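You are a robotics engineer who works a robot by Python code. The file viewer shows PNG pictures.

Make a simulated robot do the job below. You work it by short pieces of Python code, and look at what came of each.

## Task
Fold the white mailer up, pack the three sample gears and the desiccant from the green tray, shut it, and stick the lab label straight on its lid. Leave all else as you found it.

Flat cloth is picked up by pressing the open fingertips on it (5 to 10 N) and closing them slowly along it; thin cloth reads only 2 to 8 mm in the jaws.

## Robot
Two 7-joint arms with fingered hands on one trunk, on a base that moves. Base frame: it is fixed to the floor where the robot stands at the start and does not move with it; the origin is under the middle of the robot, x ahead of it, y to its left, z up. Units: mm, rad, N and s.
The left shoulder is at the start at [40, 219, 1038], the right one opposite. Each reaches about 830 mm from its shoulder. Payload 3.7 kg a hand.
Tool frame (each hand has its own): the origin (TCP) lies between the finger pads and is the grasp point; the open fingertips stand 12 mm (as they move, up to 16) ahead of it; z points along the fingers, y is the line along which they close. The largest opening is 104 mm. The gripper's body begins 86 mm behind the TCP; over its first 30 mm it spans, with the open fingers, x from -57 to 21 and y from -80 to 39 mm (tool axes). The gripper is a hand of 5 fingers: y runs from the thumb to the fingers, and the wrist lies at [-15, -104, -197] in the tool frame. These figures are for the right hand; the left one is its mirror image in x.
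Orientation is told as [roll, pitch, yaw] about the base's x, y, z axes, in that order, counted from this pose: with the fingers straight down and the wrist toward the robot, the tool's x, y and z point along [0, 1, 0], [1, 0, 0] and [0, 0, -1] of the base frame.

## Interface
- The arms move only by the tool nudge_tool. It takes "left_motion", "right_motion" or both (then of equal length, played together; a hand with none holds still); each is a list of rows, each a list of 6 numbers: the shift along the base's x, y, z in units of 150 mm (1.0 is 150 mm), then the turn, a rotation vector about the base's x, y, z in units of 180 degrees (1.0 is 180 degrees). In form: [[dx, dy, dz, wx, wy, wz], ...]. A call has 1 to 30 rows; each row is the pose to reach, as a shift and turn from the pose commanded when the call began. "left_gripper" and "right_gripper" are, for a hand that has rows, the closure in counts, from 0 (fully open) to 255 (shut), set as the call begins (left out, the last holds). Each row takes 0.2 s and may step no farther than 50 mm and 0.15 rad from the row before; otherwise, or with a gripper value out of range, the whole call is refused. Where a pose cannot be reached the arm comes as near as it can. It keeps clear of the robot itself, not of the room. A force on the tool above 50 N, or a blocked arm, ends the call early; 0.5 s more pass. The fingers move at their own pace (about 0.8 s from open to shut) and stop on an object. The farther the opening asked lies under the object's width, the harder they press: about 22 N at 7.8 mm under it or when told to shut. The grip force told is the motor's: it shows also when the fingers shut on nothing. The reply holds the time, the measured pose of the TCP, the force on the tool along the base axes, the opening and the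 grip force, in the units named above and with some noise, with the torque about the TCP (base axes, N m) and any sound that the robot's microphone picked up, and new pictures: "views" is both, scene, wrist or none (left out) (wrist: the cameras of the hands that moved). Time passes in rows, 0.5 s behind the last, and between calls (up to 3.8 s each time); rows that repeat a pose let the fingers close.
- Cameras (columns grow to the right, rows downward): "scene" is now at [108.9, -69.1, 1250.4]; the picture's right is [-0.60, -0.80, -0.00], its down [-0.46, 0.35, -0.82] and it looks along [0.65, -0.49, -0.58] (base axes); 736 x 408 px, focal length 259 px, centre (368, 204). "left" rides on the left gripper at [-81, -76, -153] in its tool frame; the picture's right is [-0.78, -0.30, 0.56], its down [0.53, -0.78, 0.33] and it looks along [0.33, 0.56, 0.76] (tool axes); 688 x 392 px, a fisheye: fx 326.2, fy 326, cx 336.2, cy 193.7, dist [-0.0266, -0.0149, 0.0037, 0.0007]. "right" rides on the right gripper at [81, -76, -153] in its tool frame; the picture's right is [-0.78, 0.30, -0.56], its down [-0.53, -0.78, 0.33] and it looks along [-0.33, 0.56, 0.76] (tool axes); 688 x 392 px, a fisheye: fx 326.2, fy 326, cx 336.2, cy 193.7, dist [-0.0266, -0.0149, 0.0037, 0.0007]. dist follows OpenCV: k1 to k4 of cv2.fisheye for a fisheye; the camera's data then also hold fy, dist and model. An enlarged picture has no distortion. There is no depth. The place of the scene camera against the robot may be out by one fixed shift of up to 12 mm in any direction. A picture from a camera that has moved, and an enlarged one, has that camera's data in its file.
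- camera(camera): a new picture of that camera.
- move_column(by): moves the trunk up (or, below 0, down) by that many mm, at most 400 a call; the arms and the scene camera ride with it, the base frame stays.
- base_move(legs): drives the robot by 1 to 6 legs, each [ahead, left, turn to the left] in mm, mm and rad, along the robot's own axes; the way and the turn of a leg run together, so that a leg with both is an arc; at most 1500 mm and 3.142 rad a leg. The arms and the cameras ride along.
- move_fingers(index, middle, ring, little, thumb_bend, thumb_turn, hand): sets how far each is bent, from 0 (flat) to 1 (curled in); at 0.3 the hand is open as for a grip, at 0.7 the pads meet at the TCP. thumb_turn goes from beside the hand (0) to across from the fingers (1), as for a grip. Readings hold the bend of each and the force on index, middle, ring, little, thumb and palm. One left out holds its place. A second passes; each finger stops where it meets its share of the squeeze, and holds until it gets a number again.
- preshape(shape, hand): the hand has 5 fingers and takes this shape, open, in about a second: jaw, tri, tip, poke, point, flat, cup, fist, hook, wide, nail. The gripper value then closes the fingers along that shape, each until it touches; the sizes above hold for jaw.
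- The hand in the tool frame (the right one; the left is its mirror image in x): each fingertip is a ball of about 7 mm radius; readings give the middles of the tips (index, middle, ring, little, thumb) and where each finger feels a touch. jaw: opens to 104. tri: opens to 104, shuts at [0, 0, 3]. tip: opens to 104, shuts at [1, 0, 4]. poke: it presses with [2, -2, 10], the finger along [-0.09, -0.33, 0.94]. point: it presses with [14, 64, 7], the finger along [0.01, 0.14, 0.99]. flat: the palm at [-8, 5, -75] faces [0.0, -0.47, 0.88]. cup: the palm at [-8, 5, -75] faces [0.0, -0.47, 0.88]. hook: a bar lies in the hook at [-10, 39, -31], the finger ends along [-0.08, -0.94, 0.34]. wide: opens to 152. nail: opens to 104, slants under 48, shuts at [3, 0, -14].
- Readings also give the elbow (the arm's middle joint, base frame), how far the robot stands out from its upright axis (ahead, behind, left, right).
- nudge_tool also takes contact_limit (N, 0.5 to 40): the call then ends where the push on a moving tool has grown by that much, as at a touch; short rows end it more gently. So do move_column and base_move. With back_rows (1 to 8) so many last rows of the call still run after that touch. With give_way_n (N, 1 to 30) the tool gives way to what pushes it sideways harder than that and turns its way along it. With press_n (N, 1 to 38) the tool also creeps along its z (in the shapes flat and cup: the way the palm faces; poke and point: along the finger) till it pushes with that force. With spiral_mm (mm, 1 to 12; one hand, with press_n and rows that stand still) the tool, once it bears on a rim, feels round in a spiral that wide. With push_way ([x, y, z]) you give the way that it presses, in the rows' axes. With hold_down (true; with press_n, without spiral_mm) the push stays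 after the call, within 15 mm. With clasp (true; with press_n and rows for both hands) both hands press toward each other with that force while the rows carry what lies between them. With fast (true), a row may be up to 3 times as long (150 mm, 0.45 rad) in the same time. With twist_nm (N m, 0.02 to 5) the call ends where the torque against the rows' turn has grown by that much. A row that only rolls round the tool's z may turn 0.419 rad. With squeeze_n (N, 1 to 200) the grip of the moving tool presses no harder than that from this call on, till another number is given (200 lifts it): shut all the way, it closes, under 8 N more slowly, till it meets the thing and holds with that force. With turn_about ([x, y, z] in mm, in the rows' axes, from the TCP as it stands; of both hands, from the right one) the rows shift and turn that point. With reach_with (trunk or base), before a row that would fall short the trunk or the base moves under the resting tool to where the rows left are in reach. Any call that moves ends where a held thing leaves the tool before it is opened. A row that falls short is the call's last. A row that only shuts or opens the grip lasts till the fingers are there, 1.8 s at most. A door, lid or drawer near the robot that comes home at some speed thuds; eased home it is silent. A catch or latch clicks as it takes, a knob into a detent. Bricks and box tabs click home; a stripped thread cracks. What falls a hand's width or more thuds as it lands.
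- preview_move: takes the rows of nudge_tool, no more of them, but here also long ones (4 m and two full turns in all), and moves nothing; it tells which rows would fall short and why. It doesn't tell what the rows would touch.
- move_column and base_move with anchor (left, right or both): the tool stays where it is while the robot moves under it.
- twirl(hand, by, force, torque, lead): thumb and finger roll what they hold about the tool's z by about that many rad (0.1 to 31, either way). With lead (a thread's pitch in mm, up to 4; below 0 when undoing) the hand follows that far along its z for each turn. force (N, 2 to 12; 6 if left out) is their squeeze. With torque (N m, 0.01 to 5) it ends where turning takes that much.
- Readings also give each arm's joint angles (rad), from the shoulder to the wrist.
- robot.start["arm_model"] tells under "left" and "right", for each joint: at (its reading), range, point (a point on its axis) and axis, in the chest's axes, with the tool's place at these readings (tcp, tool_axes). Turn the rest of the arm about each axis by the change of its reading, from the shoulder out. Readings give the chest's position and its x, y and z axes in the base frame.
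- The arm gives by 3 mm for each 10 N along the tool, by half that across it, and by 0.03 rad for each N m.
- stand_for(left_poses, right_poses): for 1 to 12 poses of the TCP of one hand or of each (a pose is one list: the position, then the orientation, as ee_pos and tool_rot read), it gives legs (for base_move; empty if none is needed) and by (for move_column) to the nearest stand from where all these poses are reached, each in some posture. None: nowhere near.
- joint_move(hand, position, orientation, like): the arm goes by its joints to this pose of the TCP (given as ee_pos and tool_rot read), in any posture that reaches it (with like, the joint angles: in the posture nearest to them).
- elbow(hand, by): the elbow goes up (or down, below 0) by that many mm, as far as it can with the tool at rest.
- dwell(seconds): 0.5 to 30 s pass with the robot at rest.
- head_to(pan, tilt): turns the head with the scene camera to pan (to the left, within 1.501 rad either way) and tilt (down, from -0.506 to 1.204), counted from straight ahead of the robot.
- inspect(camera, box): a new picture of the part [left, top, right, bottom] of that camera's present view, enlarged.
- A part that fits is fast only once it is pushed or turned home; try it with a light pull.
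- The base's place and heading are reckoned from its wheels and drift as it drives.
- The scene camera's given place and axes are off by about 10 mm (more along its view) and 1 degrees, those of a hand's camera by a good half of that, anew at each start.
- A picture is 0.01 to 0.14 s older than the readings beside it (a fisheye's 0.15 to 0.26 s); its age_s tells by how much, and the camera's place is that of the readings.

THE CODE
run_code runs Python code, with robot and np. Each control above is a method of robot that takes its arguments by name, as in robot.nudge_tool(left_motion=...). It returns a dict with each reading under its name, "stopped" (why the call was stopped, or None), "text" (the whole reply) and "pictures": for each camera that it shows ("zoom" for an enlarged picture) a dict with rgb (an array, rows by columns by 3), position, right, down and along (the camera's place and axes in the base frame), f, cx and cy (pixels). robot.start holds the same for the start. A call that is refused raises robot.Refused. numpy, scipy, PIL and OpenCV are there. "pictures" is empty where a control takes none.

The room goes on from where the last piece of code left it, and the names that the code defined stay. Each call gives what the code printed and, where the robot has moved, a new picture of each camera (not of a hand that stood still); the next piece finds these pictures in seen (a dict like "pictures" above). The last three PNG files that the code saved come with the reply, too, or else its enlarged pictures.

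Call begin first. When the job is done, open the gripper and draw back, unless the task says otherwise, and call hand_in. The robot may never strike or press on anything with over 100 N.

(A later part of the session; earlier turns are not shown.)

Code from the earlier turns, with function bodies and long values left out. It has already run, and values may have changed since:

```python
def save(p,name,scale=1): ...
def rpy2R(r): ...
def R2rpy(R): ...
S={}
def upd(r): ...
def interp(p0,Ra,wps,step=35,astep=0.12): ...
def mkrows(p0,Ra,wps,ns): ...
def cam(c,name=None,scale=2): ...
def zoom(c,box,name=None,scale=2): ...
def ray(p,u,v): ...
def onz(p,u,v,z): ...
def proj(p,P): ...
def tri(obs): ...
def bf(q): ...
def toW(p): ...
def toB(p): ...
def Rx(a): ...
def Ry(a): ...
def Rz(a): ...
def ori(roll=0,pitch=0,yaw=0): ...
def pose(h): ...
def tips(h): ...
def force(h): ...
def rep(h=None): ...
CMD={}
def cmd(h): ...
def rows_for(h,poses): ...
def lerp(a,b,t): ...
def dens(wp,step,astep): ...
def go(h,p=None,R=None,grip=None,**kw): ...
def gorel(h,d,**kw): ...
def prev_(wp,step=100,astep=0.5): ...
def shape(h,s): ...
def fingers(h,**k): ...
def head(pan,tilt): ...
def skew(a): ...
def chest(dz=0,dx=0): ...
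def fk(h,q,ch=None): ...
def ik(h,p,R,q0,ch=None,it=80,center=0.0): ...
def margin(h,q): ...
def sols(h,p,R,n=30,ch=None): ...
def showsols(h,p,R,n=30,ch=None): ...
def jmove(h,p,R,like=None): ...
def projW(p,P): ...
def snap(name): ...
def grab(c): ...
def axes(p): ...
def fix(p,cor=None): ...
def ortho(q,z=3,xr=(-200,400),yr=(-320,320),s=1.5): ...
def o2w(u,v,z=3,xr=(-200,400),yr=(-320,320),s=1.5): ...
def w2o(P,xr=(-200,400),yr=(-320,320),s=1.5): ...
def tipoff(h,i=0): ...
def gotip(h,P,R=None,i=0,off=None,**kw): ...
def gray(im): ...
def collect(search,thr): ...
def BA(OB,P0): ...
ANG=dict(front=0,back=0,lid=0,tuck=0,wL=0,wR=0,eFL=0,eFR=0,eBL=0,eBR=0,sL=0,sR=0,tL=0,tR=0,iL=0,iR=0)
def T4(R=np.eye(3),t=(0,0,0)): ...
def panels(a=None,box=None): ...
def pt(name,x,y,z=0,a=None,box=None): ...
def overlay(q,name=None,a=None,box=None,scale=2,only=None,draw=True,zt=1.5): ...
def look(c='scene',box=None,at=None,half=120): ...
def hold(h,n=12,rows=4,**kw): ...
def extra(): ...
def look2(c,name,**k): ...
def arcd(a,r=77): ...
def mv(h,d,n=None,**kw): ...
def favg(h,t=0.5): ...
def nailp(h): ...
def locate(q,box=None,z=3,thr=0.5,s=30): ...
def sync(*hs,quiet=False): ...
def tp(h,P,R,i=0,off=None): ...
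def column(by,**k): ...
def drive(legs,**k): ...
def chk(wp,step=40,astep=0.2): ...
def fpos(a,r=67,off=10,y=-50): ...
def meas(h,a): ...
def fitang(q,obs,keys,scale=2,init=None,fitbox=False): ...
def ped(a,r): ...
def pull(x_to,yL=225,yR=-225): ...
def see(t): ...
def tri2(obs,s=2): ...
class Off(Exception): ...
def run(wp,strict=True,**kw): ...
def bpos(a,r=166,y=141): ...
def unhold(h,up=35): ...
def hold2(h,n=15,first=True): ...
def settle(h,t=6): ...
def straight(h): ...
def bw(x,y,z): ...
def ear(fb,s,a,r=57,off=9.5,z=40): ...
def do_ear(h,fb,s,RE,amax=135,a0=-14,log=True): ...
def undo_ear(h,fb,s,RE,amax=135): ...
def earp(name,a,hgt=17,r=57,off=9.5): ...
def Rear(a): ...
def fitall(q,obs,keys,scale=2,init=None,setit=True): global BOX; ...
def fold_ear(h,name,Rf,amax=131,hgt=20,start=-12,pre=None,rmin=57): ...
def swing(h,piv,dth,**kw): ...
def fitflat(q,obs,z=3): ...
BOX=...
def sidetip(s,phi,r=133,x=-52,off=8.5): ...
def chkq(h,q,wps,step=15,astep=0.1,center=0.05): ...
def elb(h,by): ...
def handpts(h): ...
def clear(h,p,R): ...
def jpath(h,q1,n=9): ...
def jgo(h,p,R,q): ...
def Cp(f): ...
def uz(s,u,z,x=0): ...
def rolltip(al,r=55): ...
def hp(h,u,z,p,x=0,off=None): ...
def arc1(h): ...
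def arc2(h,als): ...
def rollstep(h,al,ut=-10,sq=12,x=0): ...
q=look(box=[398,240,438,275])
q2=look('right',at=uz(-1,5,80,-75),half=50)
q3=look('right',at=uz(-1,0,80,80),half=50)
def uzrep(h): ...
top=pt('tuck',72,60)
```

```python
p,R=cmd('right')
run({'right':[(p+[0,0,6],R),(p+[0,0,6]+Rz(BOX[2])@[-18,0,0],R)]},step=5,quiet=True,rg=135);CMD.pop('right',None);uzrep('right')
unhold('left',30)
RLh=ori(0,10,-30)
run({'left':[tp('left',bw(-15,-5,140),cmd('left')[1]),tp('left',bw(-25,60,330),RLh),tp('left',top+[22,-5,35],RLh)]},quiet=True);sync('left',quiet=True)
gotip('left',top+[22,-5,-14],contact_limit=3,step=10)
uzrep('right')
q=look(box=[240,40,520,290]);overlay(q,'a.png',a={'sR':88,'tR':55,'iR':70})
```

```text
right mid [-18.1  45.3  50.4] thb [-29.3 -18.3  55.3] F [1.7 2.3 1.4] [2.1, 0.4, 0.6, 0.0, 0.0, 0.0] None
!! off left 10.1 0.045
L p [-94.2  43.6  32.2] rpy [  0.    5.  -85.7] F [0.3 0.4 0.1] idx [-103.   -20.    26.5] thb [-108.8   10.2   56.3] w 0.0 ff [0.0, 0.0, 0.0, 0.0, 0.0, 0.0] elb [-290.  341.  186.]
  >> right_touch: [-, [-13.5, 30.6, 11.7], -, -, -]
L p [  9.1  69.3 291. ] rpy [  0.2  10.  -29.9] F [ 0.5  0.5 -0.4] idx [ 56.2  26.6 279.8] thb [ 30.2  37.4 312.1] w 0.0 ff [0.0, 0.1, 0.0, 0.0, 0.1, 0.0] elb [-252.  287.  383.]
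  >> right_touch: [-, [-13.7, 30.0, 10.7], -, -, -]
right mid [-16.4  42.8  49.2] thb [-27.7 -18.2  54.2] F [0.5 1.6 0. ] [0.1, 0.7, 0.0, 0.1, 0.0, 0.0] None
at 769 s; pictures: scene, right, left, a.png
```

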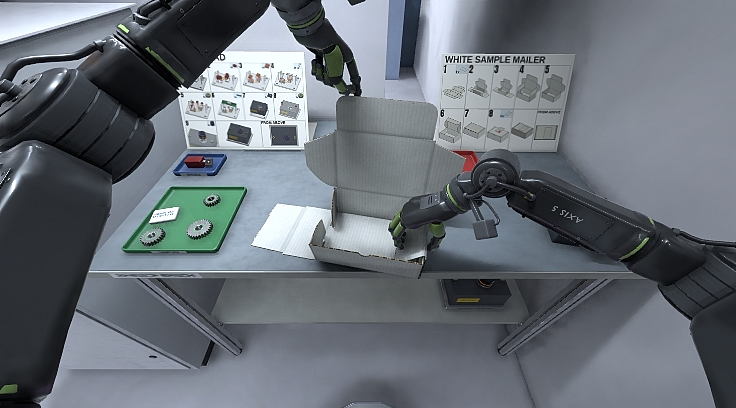

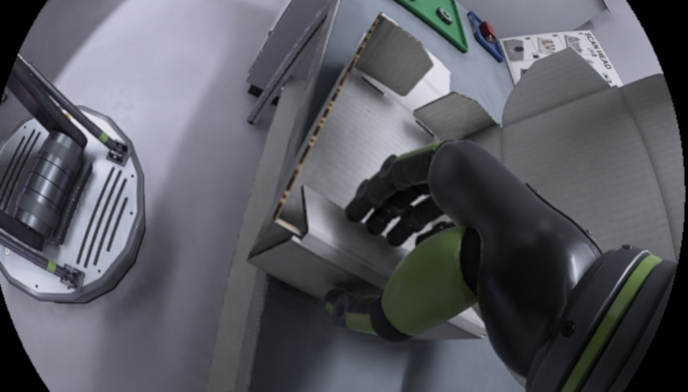

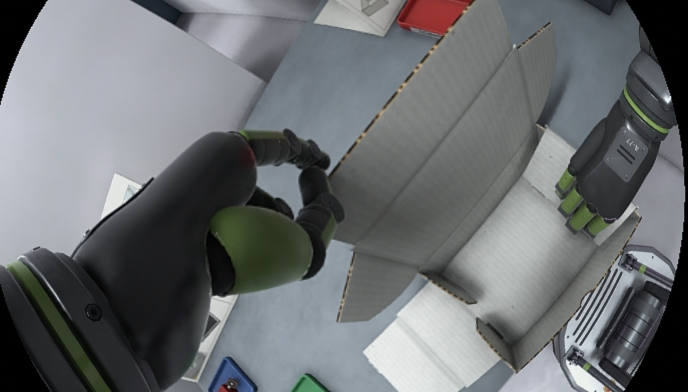

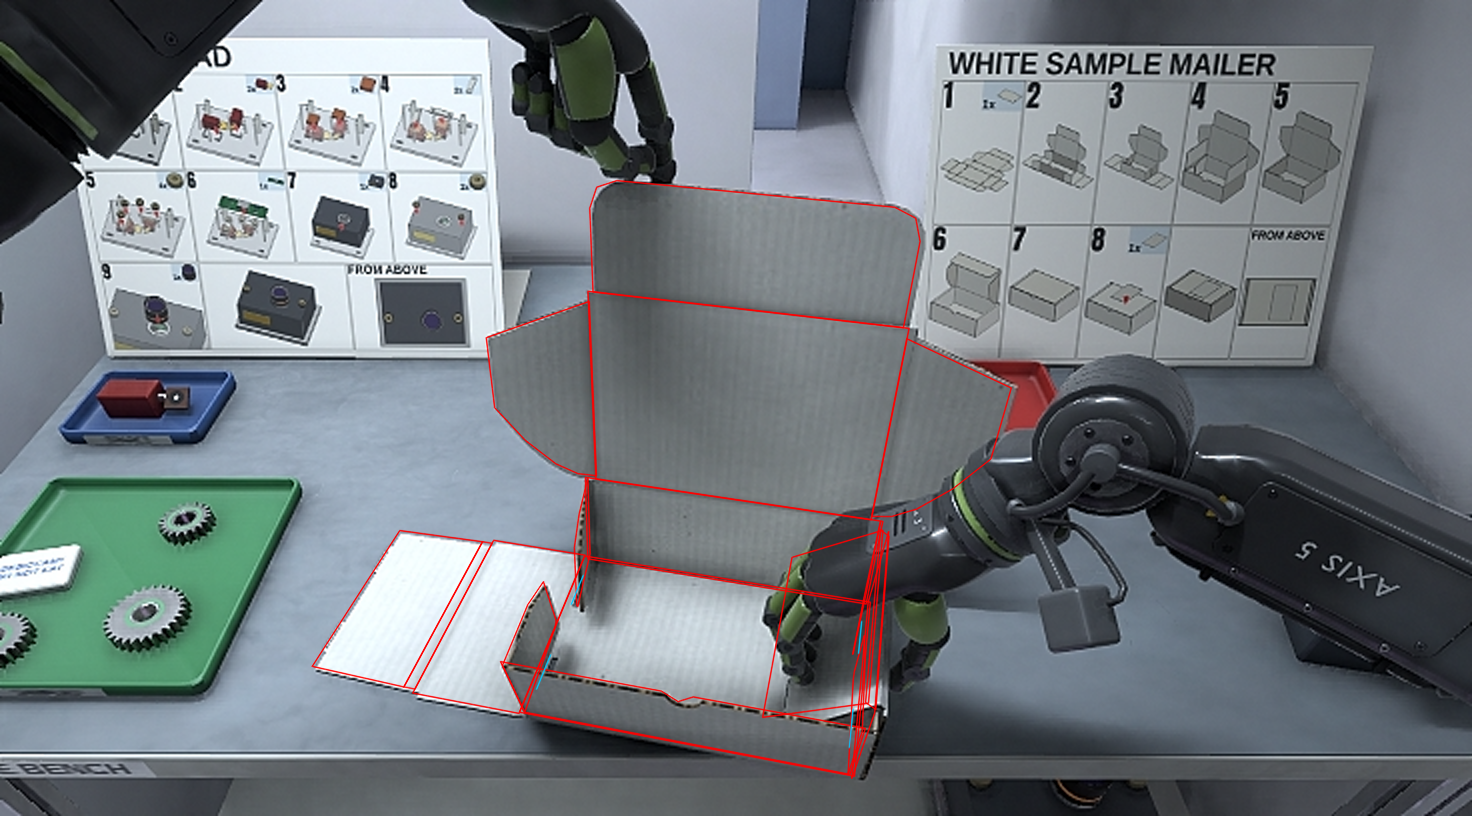

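```python
mv('right',[0,0,-3],n=2,quiet=True,rg=150,squeeze_n=12);uzrep('right')
bx=Rz(BOX[2])@[1,0,0]
mv('left',-bx*75+[0,0,3],n=10,contact_limit=3);uzrep('right')
q=look(box=[240,40,520,290]);overlay(q,'a.png',a={'sR':88,'tR':55,'iR':70,'back':84,'lid':8})
```

```text
right mid [-18.4  38.3  46.1] thb [-29.2 -15.7  50.1] F [-0.8 -0.2  0.8] [1.0, 0.6, 0.6, 0.0, 2.5, 0.0] None
L p [-63.5  86.7 294.4] rpy [  0.2  10.  -30.1] F [ 0.9 -0.3  0.4] idx [-16.5  43.8 283.2] thb [-42.5  54.7 315.5] w 0.0 ff [0.2, 0.0, 0.0, 0.0, 0.0, 0.0] elb [-264.  348.  376.]
  >> right_touch: [[6.2, 23.5, 7.8], [-12.0, 24.9, 9.0], [-27.3, 20.5, 3.8], -, -]
right mid [-18.   38.8  45.5] thb [-28.3 -16.2  49.4] F [-0.6  0.2  0.4] [0.3, 0.5, 0.3, 0.0, 0.2, 0.0] None
at 773 s; pictures: scene, right, left, a.png
```

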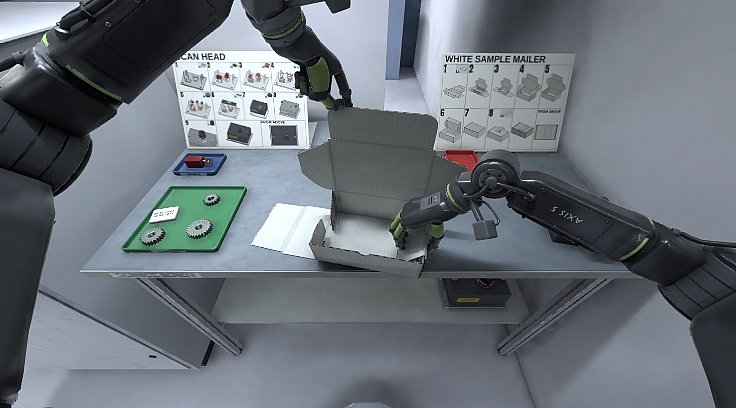

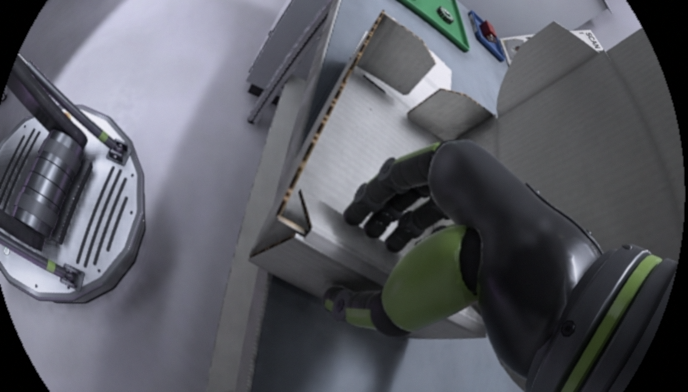

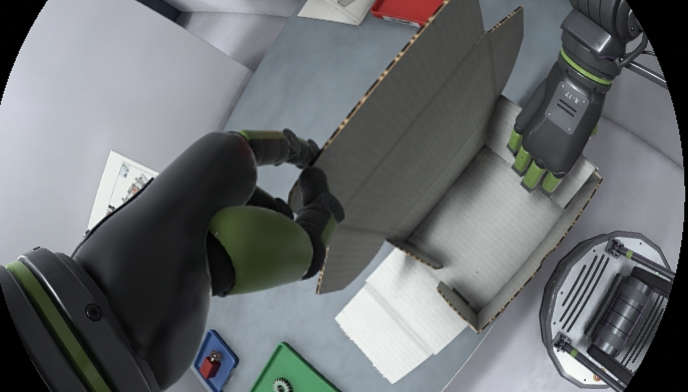

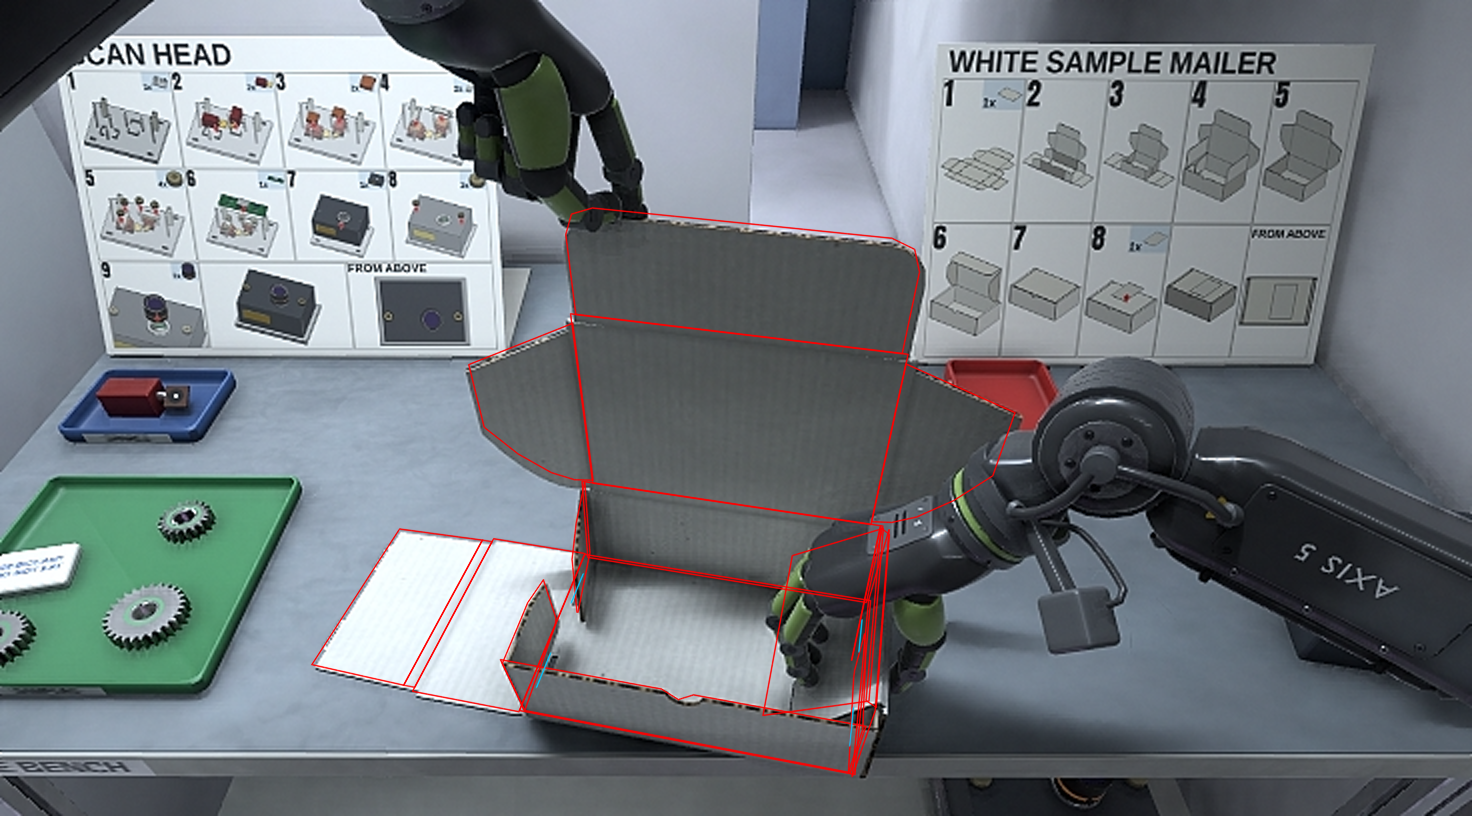

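```python
mv('left',-bx*25,n=5,contact_limit=3)
BOX=[BOX[0]-1.5,BOX[1]-2.0,BOX[2]]
for al in (146,154,162):
    rollstep('right',al,ut=-10,x=-17)
    if max(S['right_finger forces'])>5: break
q=look(box=[370,215,450,285]);overlay(q,'a.png',draw=False,scale=1.5)
q2=look('right',at=uz(-1,5,60,-75),half=70);overlay(q2,'b.png',draw=False,scale=1.3)
q3=look('left',at=uz(-1,20,40,0),half=70);overlay(q3,'c.png',draw=False,scale=1.3)
```

```text
L p [-86.9  92.  293.5] rpy [  0.2   9.9 -30.1] F [1.3 1.  0.9] idx [-40.   49.1 282.4] thb [-66.   60.  314.7] w 95.9 ff [0.7, 0.1, 0.1, 0.0, 0.0, 0.2] elb [-272.  362.  373.]
  >> left_touch: [[-15.9, 56.7, 1.7], -, -, -, -]
  >> right_touch: [-, [-12.8, 25.8, 9.6], [-27.5, 20.5, 4.9], -, -]
146 c 159 want [44.  45.3] mid [46.2 46.2] thb [-7.9 47.6] F [-0.5 -0.6  0.7] [0.4, 0.2, 0.7, 0.0, 2.5, 0.0] None []
154 c 173 want [38.  41.2] mid [39.6 43.1] thb [-7.1 45.9] F [-0.5  0.8  3.1] [2.6, 1.5, 1.6, 0.0, 5.7, 0.0] None []
at 777 s; pictures: scene, right, left, a.png, b.png, c.png
```

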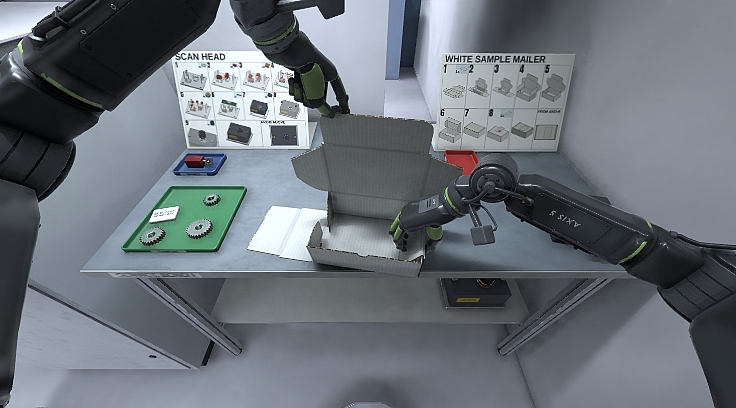

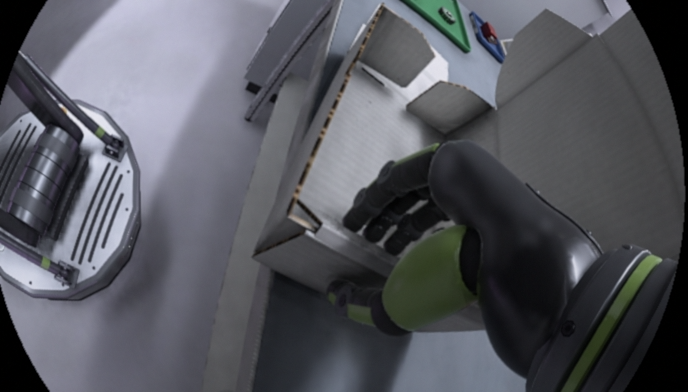

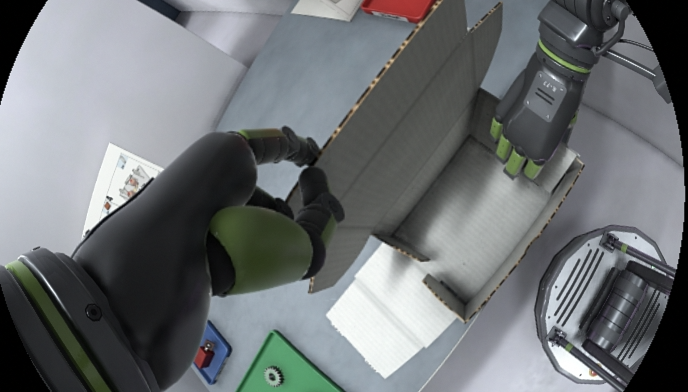

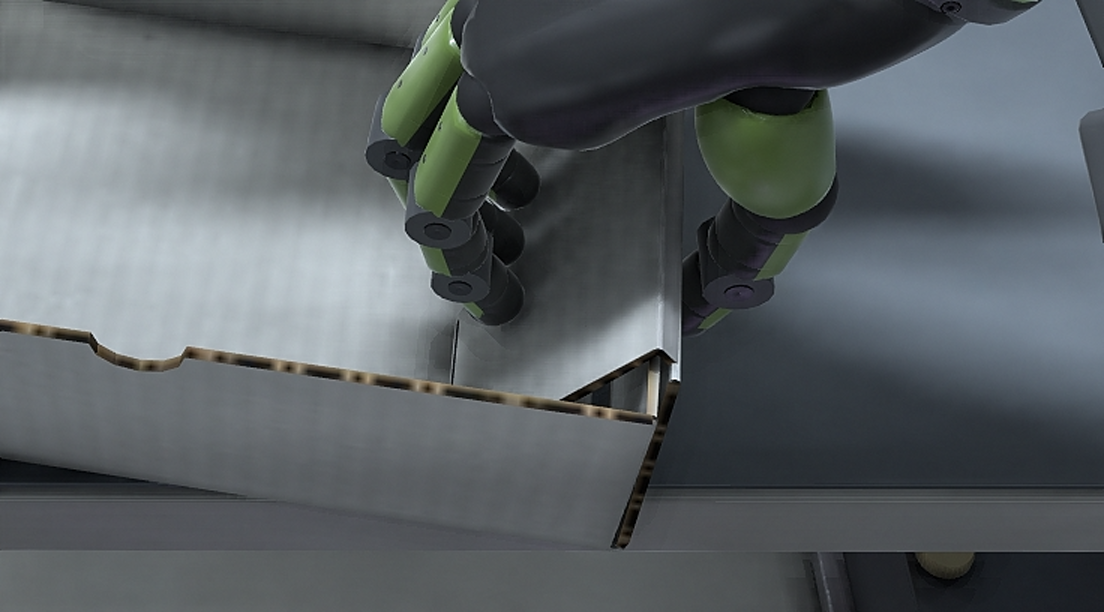

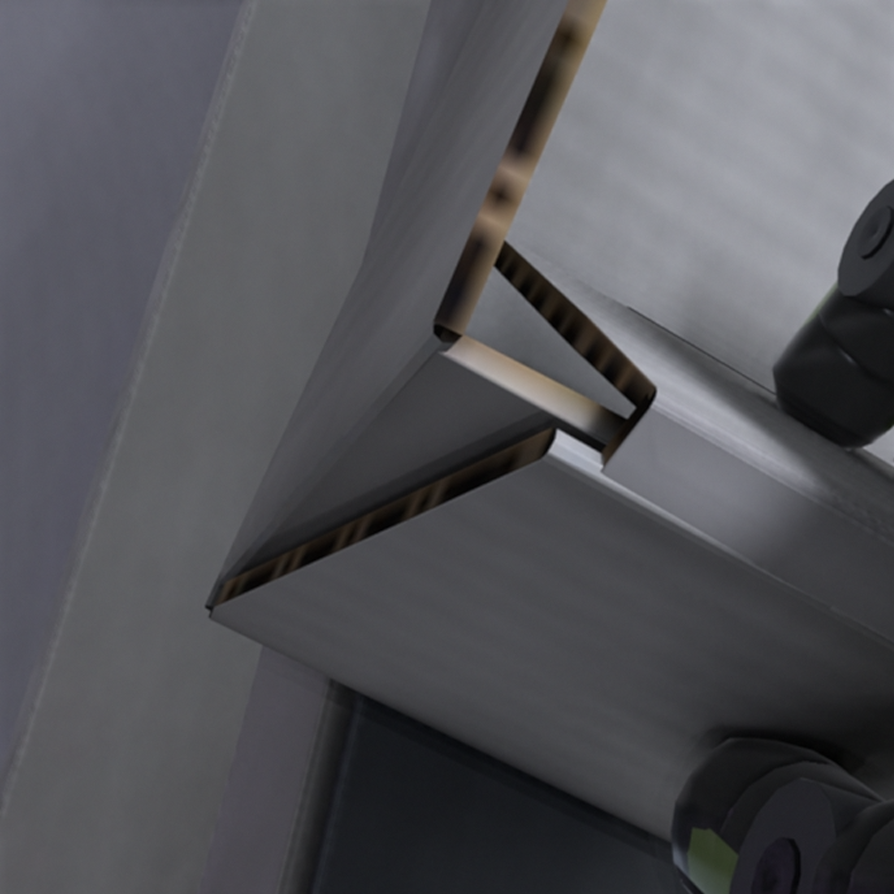

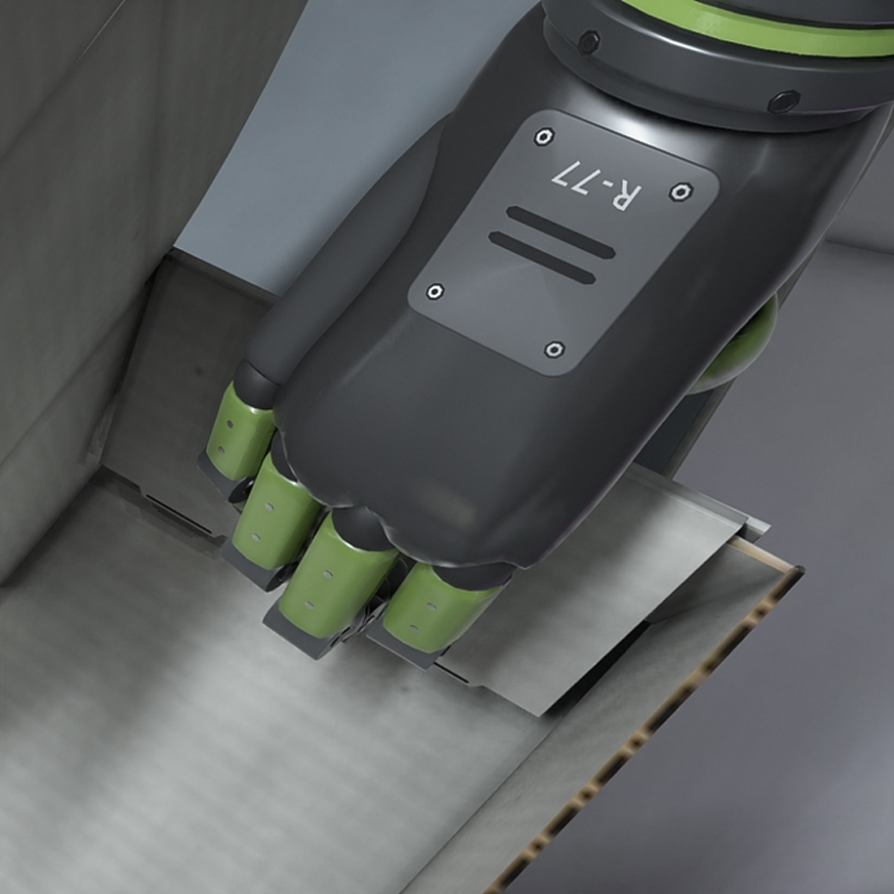

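```python
qw=look(box=[240,170,450,290]);overlay(qw,'a.png',draw=False)
overlay(q2,'b.png',draw=False,scale=2)
```

```text
at 777 s; pictures: a.png, b.png
```

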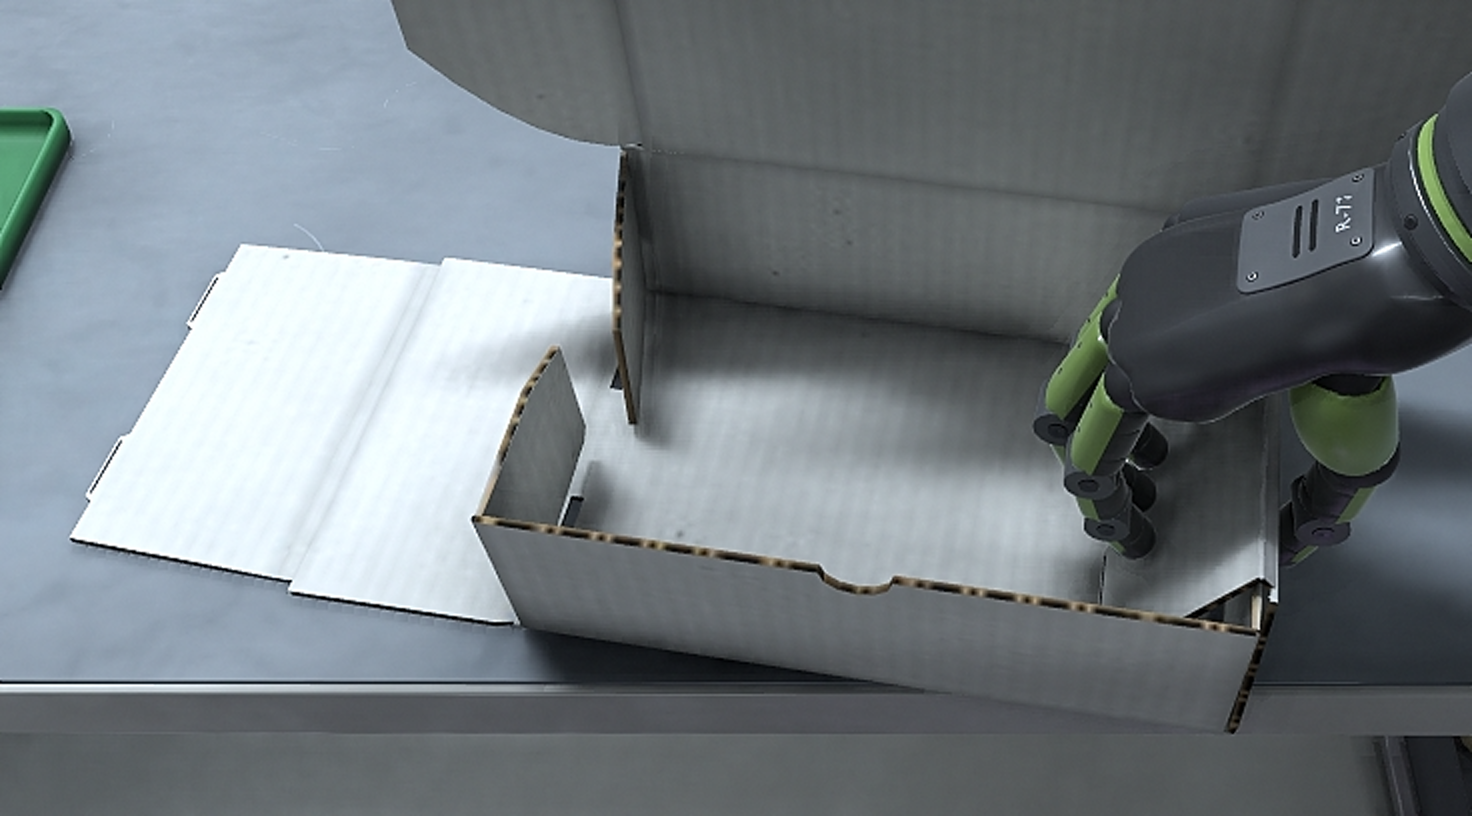

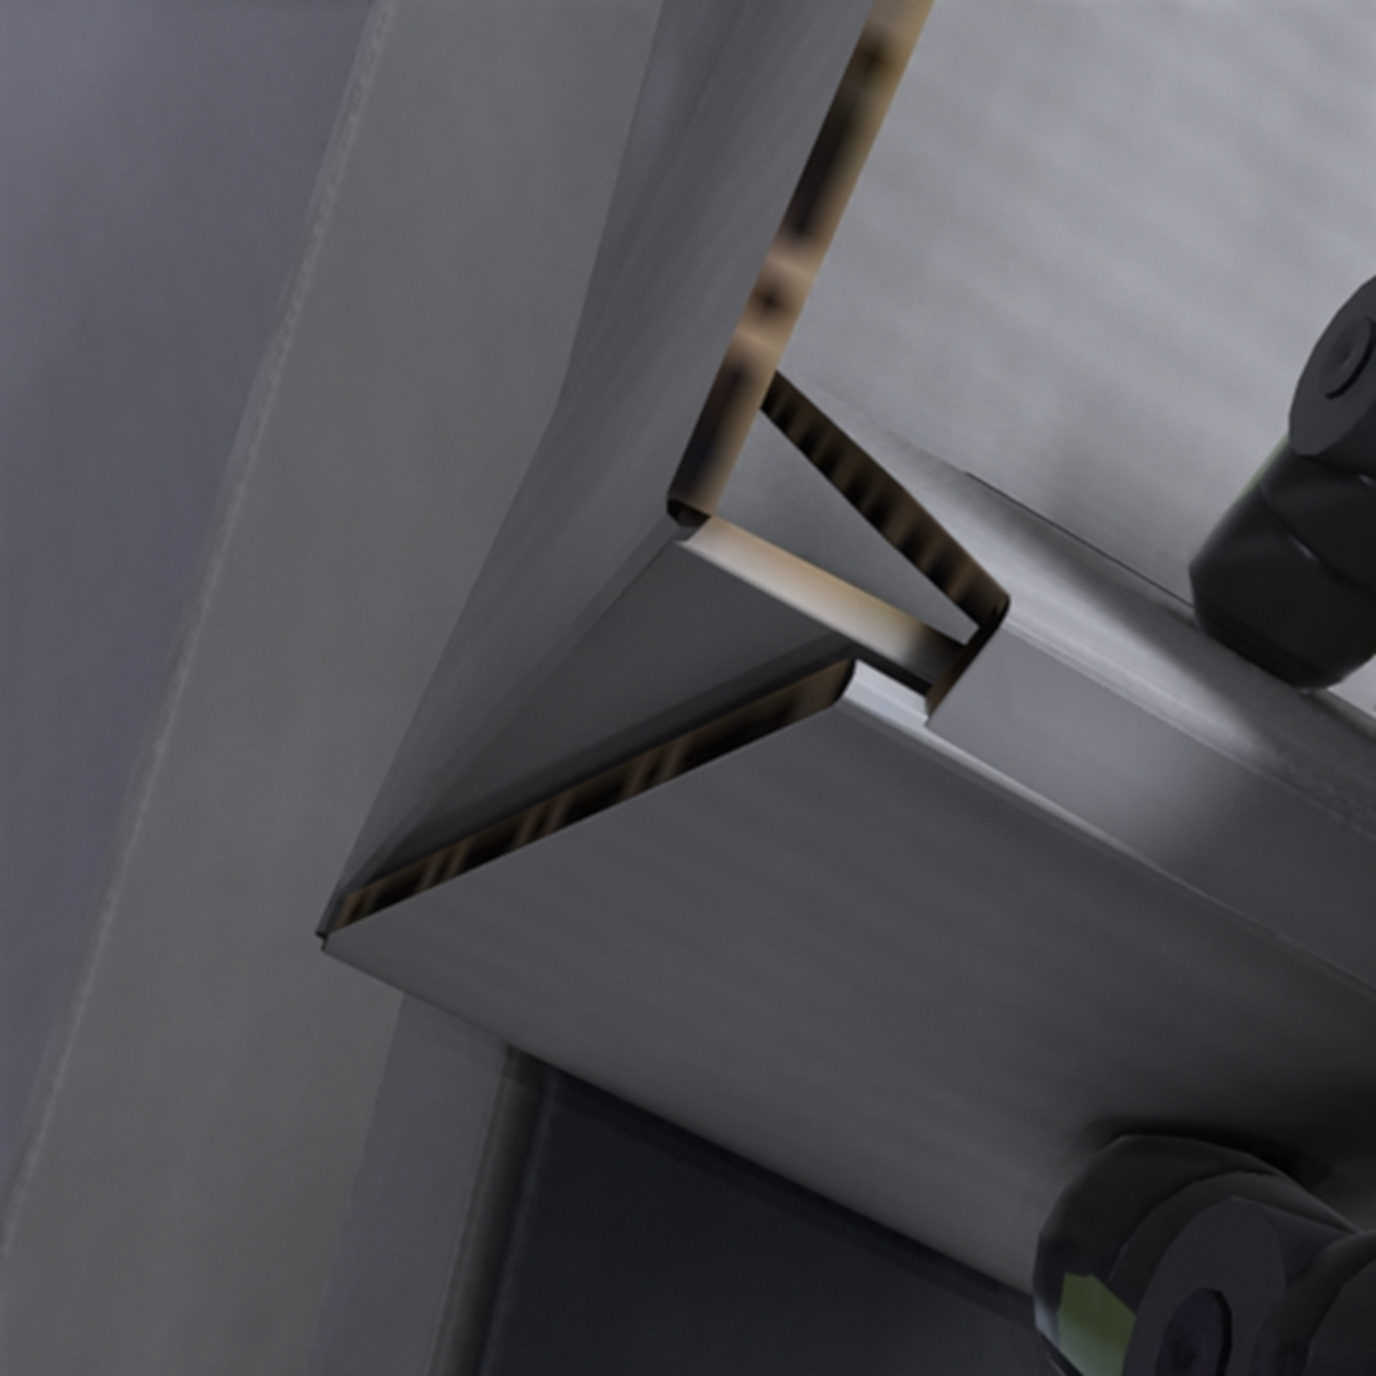

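```python
obs=[('iL',71.5,73.5,241,245),('iL',-71.5,73.5,71,540),('sL',-77.5,80,289,590),('sL',77.5,80,443,259),('front',-77.5,114,477,518),('front',-77.5,-114,1257,631),('sR',-77.5,0,1233,730),('sR',-77.5,-80,1272,603),('iR',-74,0,1262,582),('back',77.5,114,627,148)]
ANG.update(sR=88,tR=45,iR=100,back=88,lid=10)
fitall(qw,obs,['front','back','sR','tR'])
uzrep('right')
for c in (182,192):
    mv('right',[0,0,-1],n=2,quiet=True,rg=c,squeeze_n=15);uzrep('right');print(S['right_width'])
q2=look('right',at=uz(-1,5,60,-75),half=70);overlay(q2,'b.png',draw=False,scale=1.3)
```

```text
{'front': np.float64(82.2), 'back': np.float64(90.8), 'sR': np.float64(88.0), 'tR': np.float64(44.2)} [-107.3    2.2  -10.1] res 3.8
right mid [-15.2  37.   43.1] thb [-29.5  -9.1  45.9] F [-0.5  0.8  3.1] [2.6, 1.5, 1.6, 0.0, 5.7, 0.0] None
right mid [-16.   36.4  41.3] thb [-29.1  -8.   45.8] F [ 0.3 -0.2  4.2] [3.5, 2.8, 2.1, 0.1, 9.1, 0.1] None
32.2
right mid [-16.3  35.4  41.6] thb [-29.1  -8.9  44.8] F [-0.7 -0.7  6.9] [5.1, 3.8, 2.0, 0.0, 13.1, 0.1] None
30.3
at 778 s; pictures: scene, right, b.png
```

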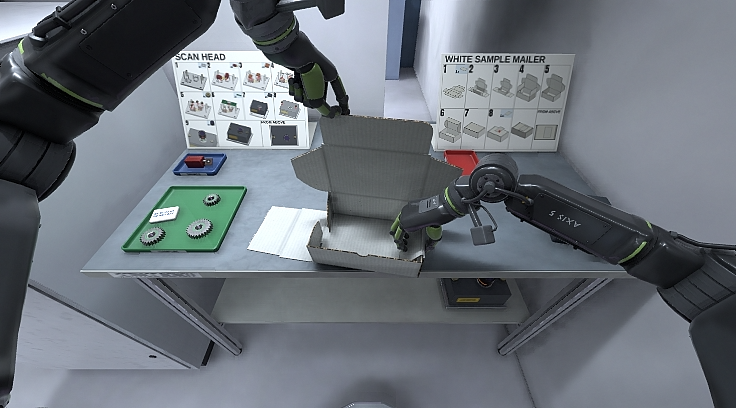

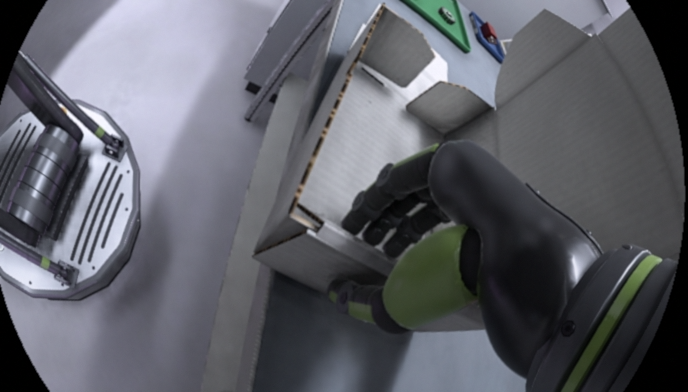

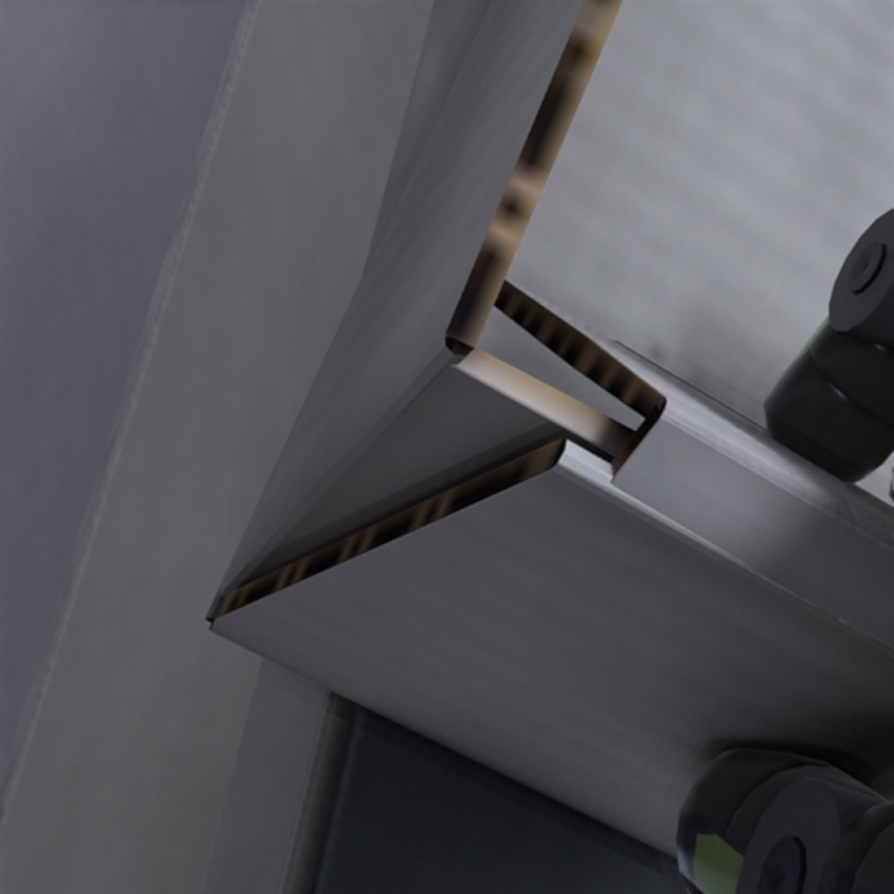

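```python
mv('right',[0,0,2],n=2,quiet=True,rg=170,squeeze_n=15);uzrep('right')
mv('left',bx*100,n=8,quiet=True)
mv('left',[0,0,45],n=3,quiet=True)
uzrep('right')
qw=look(box=[240,170,450,290]);overlay(qw,'a.png',a={'back':84,'lid':4})
```

```text
right mid [-14.8  37.6  41.3] thb [-28.5  -9.3  44.2] F [ 0.1 -0.8  2.3] [1.1, 0.3, 0.5, 0.1, 0.6, 0.1] None
right mid [-17.2  37.   42.5] thb [-30.   -9.4  44.9] F [-0.3  0.9  0.7] [0.6, 1.6, 0.0, 0.1, 1.0, 0.0] None
at 783 s; pictures: scene, right, left, a.png
```

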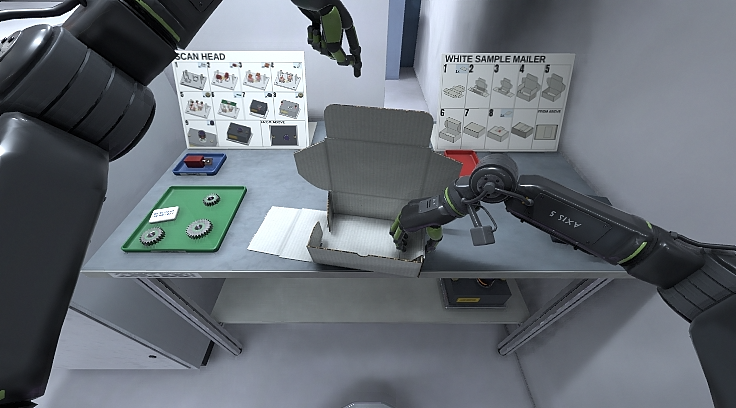

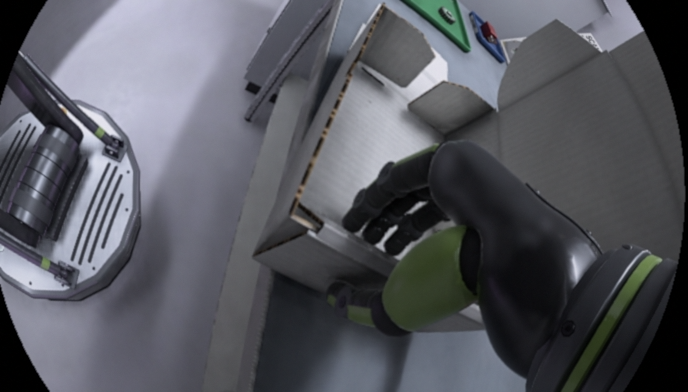

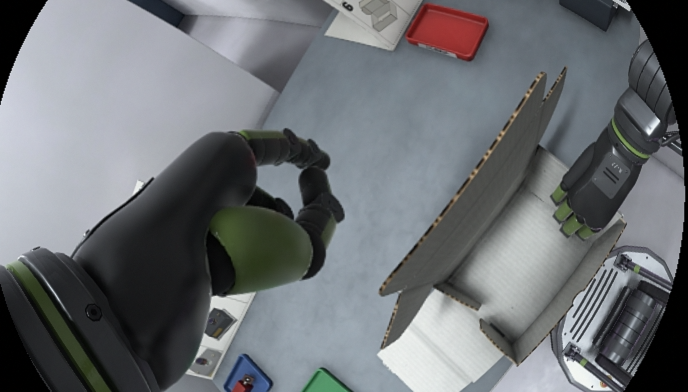

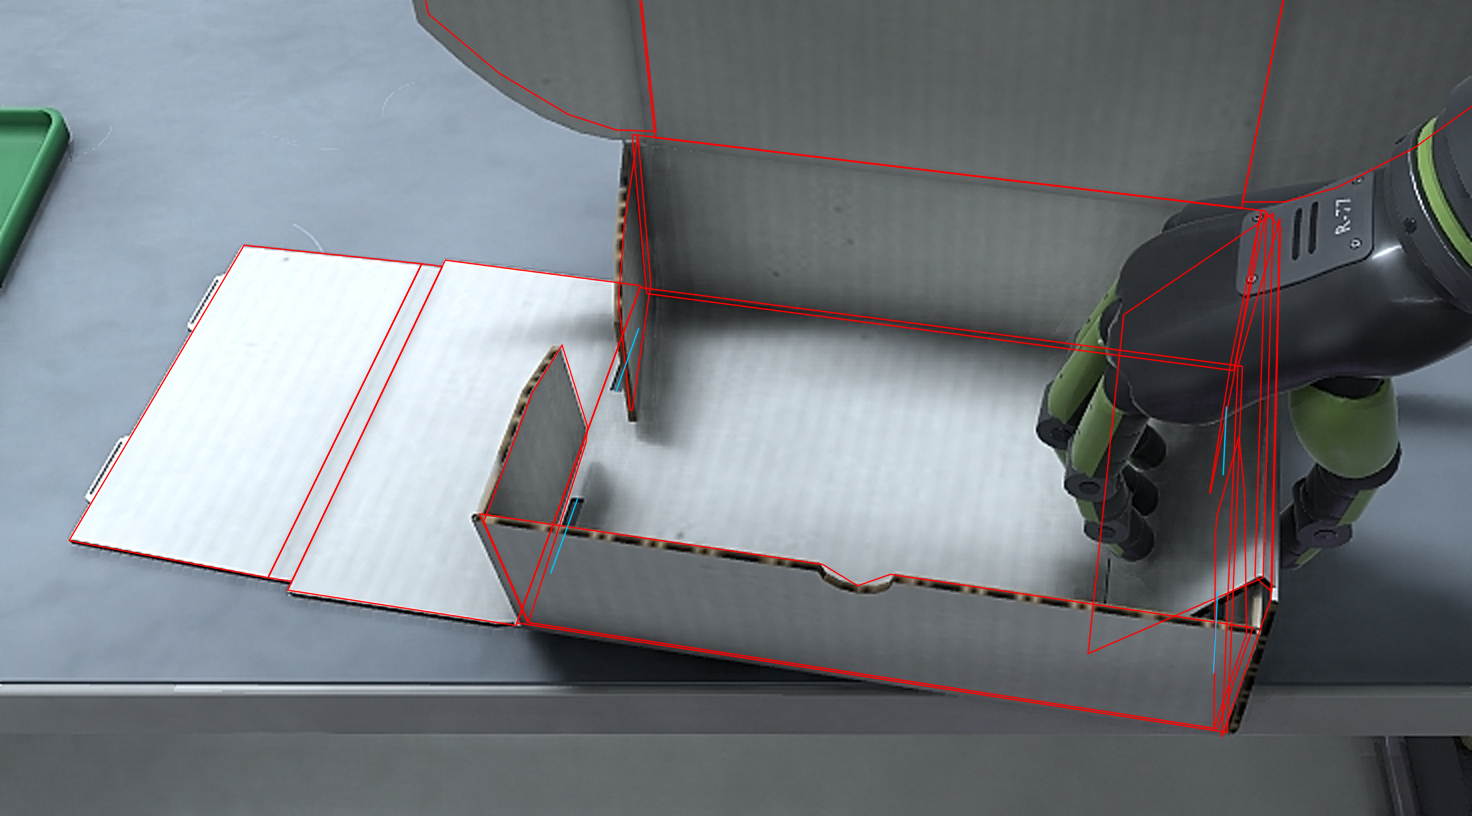

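```python
ANG.update(back=87,lid=10,front=82)
RLf=ori(0,15,-65)
W=[tp('left',bw(-40,110,335),RLh),tp('left',bw(-108,40,200),RLf),tp('left',bw(-108,-5,110),RLf),tp('left',bw(-106,-5,64),RLf)]
chk({'left':W})
run({'left':W[:3]},quiet=True);sync('left',quiet=True)
run({'left':W[3:]},contact_limit=3,step=12)
bx=Rz(BOX[2])@[1,0,0]
mv('left',bx*21,n=8,contact_limit=4);uzrep('right')
qw=look(box=[290,170,450,290]);overlay(qw,'a.png',a={'front':90},only=['front','back','sR','tR','iR'])
```

```text
left min margin,joint,row (np.float64(0.38), 4, 12, 15) err 0.0 elbow|y| 448 q [ 1.46  0.72 -1.5   2.13  1.38 -1.24  0.31]
L p [-225.3   78.6   78. ] rpy [ -0.1  15.1 -65. ] F [-0.  -0.3 -0.9] idx [-212.3   17.4   62.1] thb [-225.6   38.8   96.1] w 0.1 ff [0.1, 0.1, 0.1, 0.0, 0.1, 0.0] elb [-305.  412.  248.]
  >> right_touch: [[4.7, 18.3, 6.0], [-12.1, 18.9, 7.0], -, -, [-0.5, -16.1, 3.4]]
L p [-204.1   73.    80.3] rpy [ -0.2  15.3 -65. ] F [-0.3  0.4 -0.1] idx [-192.    13.1   64. ] thb [-204.4   33.2   98.3] w 0.1 ff [0.3, 0.1, 0.0, 0.1, 0.1, 0.0] elb [-298.  402.  249.]
  >> left_touch: [[-7.7, 65.2, -7.9], -, -, -, -]
  >> right_touch: [[5.6, 17.5, 6.4], [-11.9, 18.2, 7.1], -, -, [0.1, -15.7, 1.5]]
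right mid [-16.2  36.6  42.4] thb [-30.  -10.   45.2] F [ 0.9 -0.4  1.5] [0.6, 0.4, 0.0, 0.0, 1.4, 0.1] None
at 792 s; pictures: scene, left, a.png
```

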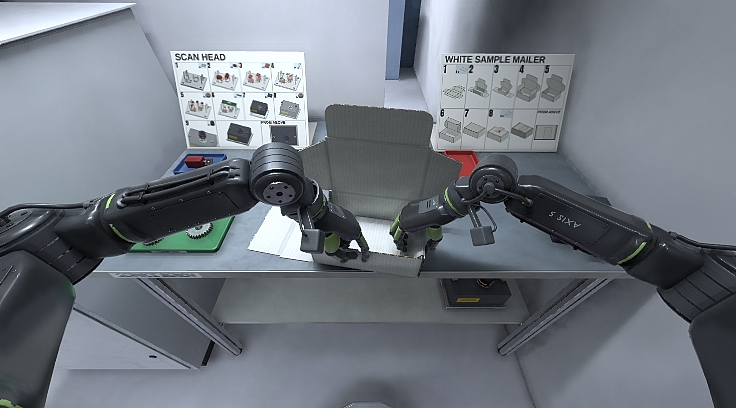

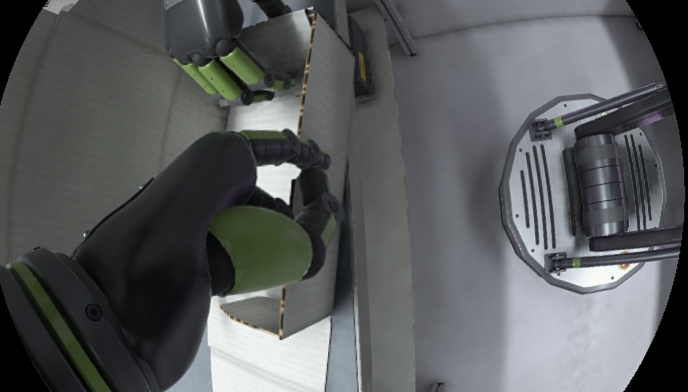

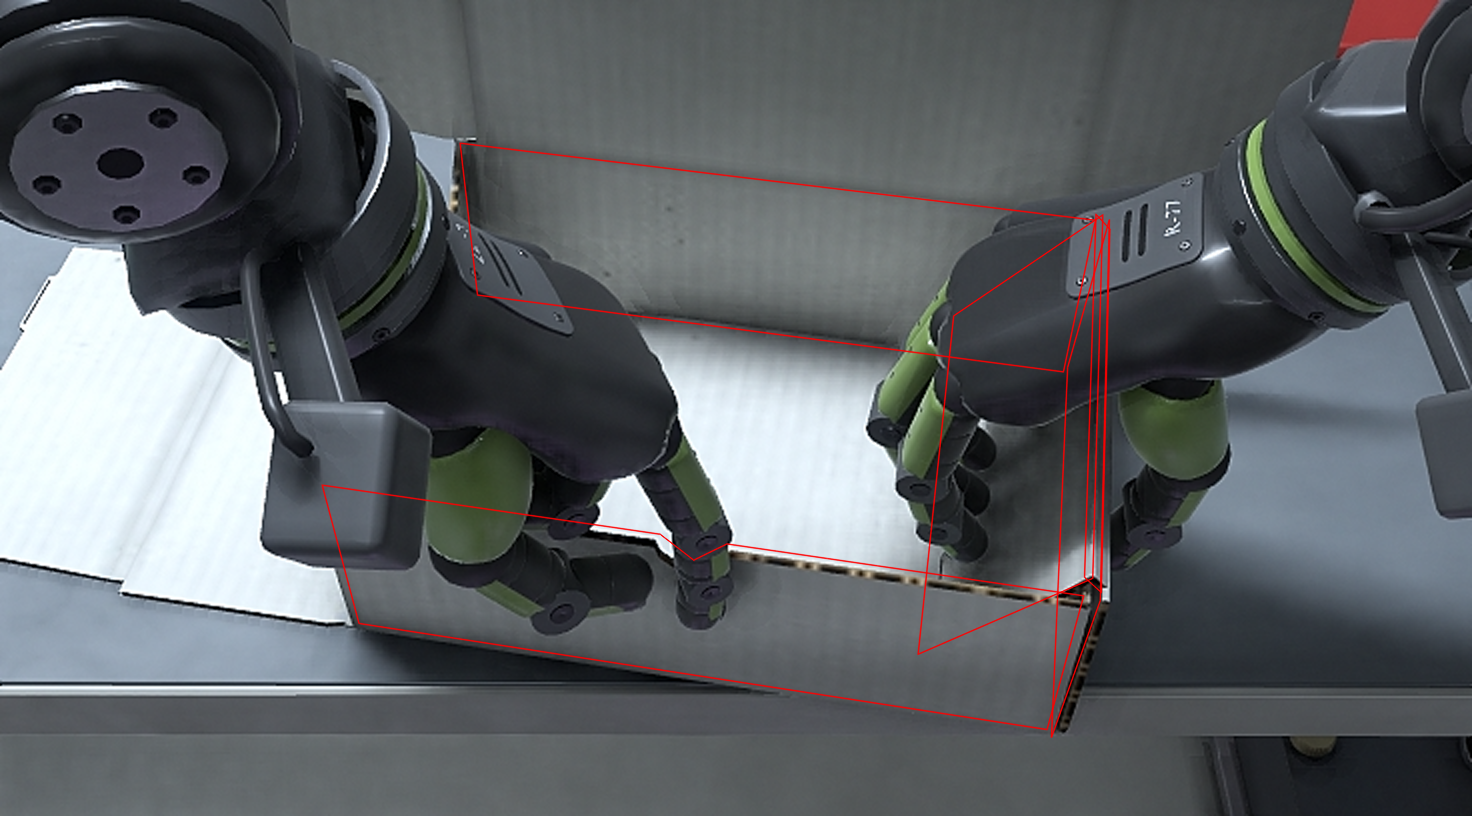

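```python
for c,dz in ((182,-2),(194,-2),(206,-1)):
    mv('right',[0,0,dz],n=2,quiet=True,rg=c,squeeze_n=15);uzrep('right');print(S['right_width']);extra()
    if S['right_finger forces'][4]>8: break
q2=look('right',at=uz(-1,5,60,-75),half=70);overlay(q2,'b.png',draw=False,scale=1.3)
q=look(box=[370,215,450,285]);overlay(q,'a.png',draw=False,scale=1.5)
```

```text
right mid [-16.5  35.8  40.6] thb [-29.6 -10.2  43.6] F [-0.2  0.7  0.4] [0.3, 0.8, 0.1, 0.0, 0.0, 0.1] stopped in row 2 (right hand): the held thing left the tool; the commanded pose is now the measured one
30.4
  >> right_touch: [-, [-11.5, 17.2, 6.4], -, -, -]
right mid [-17.3  32.5  38.8] thb [-30.2  -6.5  40.9] F [1.4 1.3 1.5] [0.8, 0.5, 0.0, 0.0, 0.0, 0.0] stopped in row 2 (right hand): the held thing left the tool; the commanded pose is now the measured one
23.4
  >> right_touch: [[6.7, 14.4, 6.9], [-11.3, 13.6, 6.7], -, -, -]
right mid [-17.7  31.6  37.9] thb [-30.1  -4.6  39.9] F [0.3 1.1 0.9] [0.5, 1.0, 0.0, 0.0, 0.1, 0.1] None
19.8
  >> right_touch: [[6.3, 11.6, 5.4], [-10.9, 11.2, 6.1], -, -, -]
at 797 s; pictures: scene, right, b.png, a.png
```

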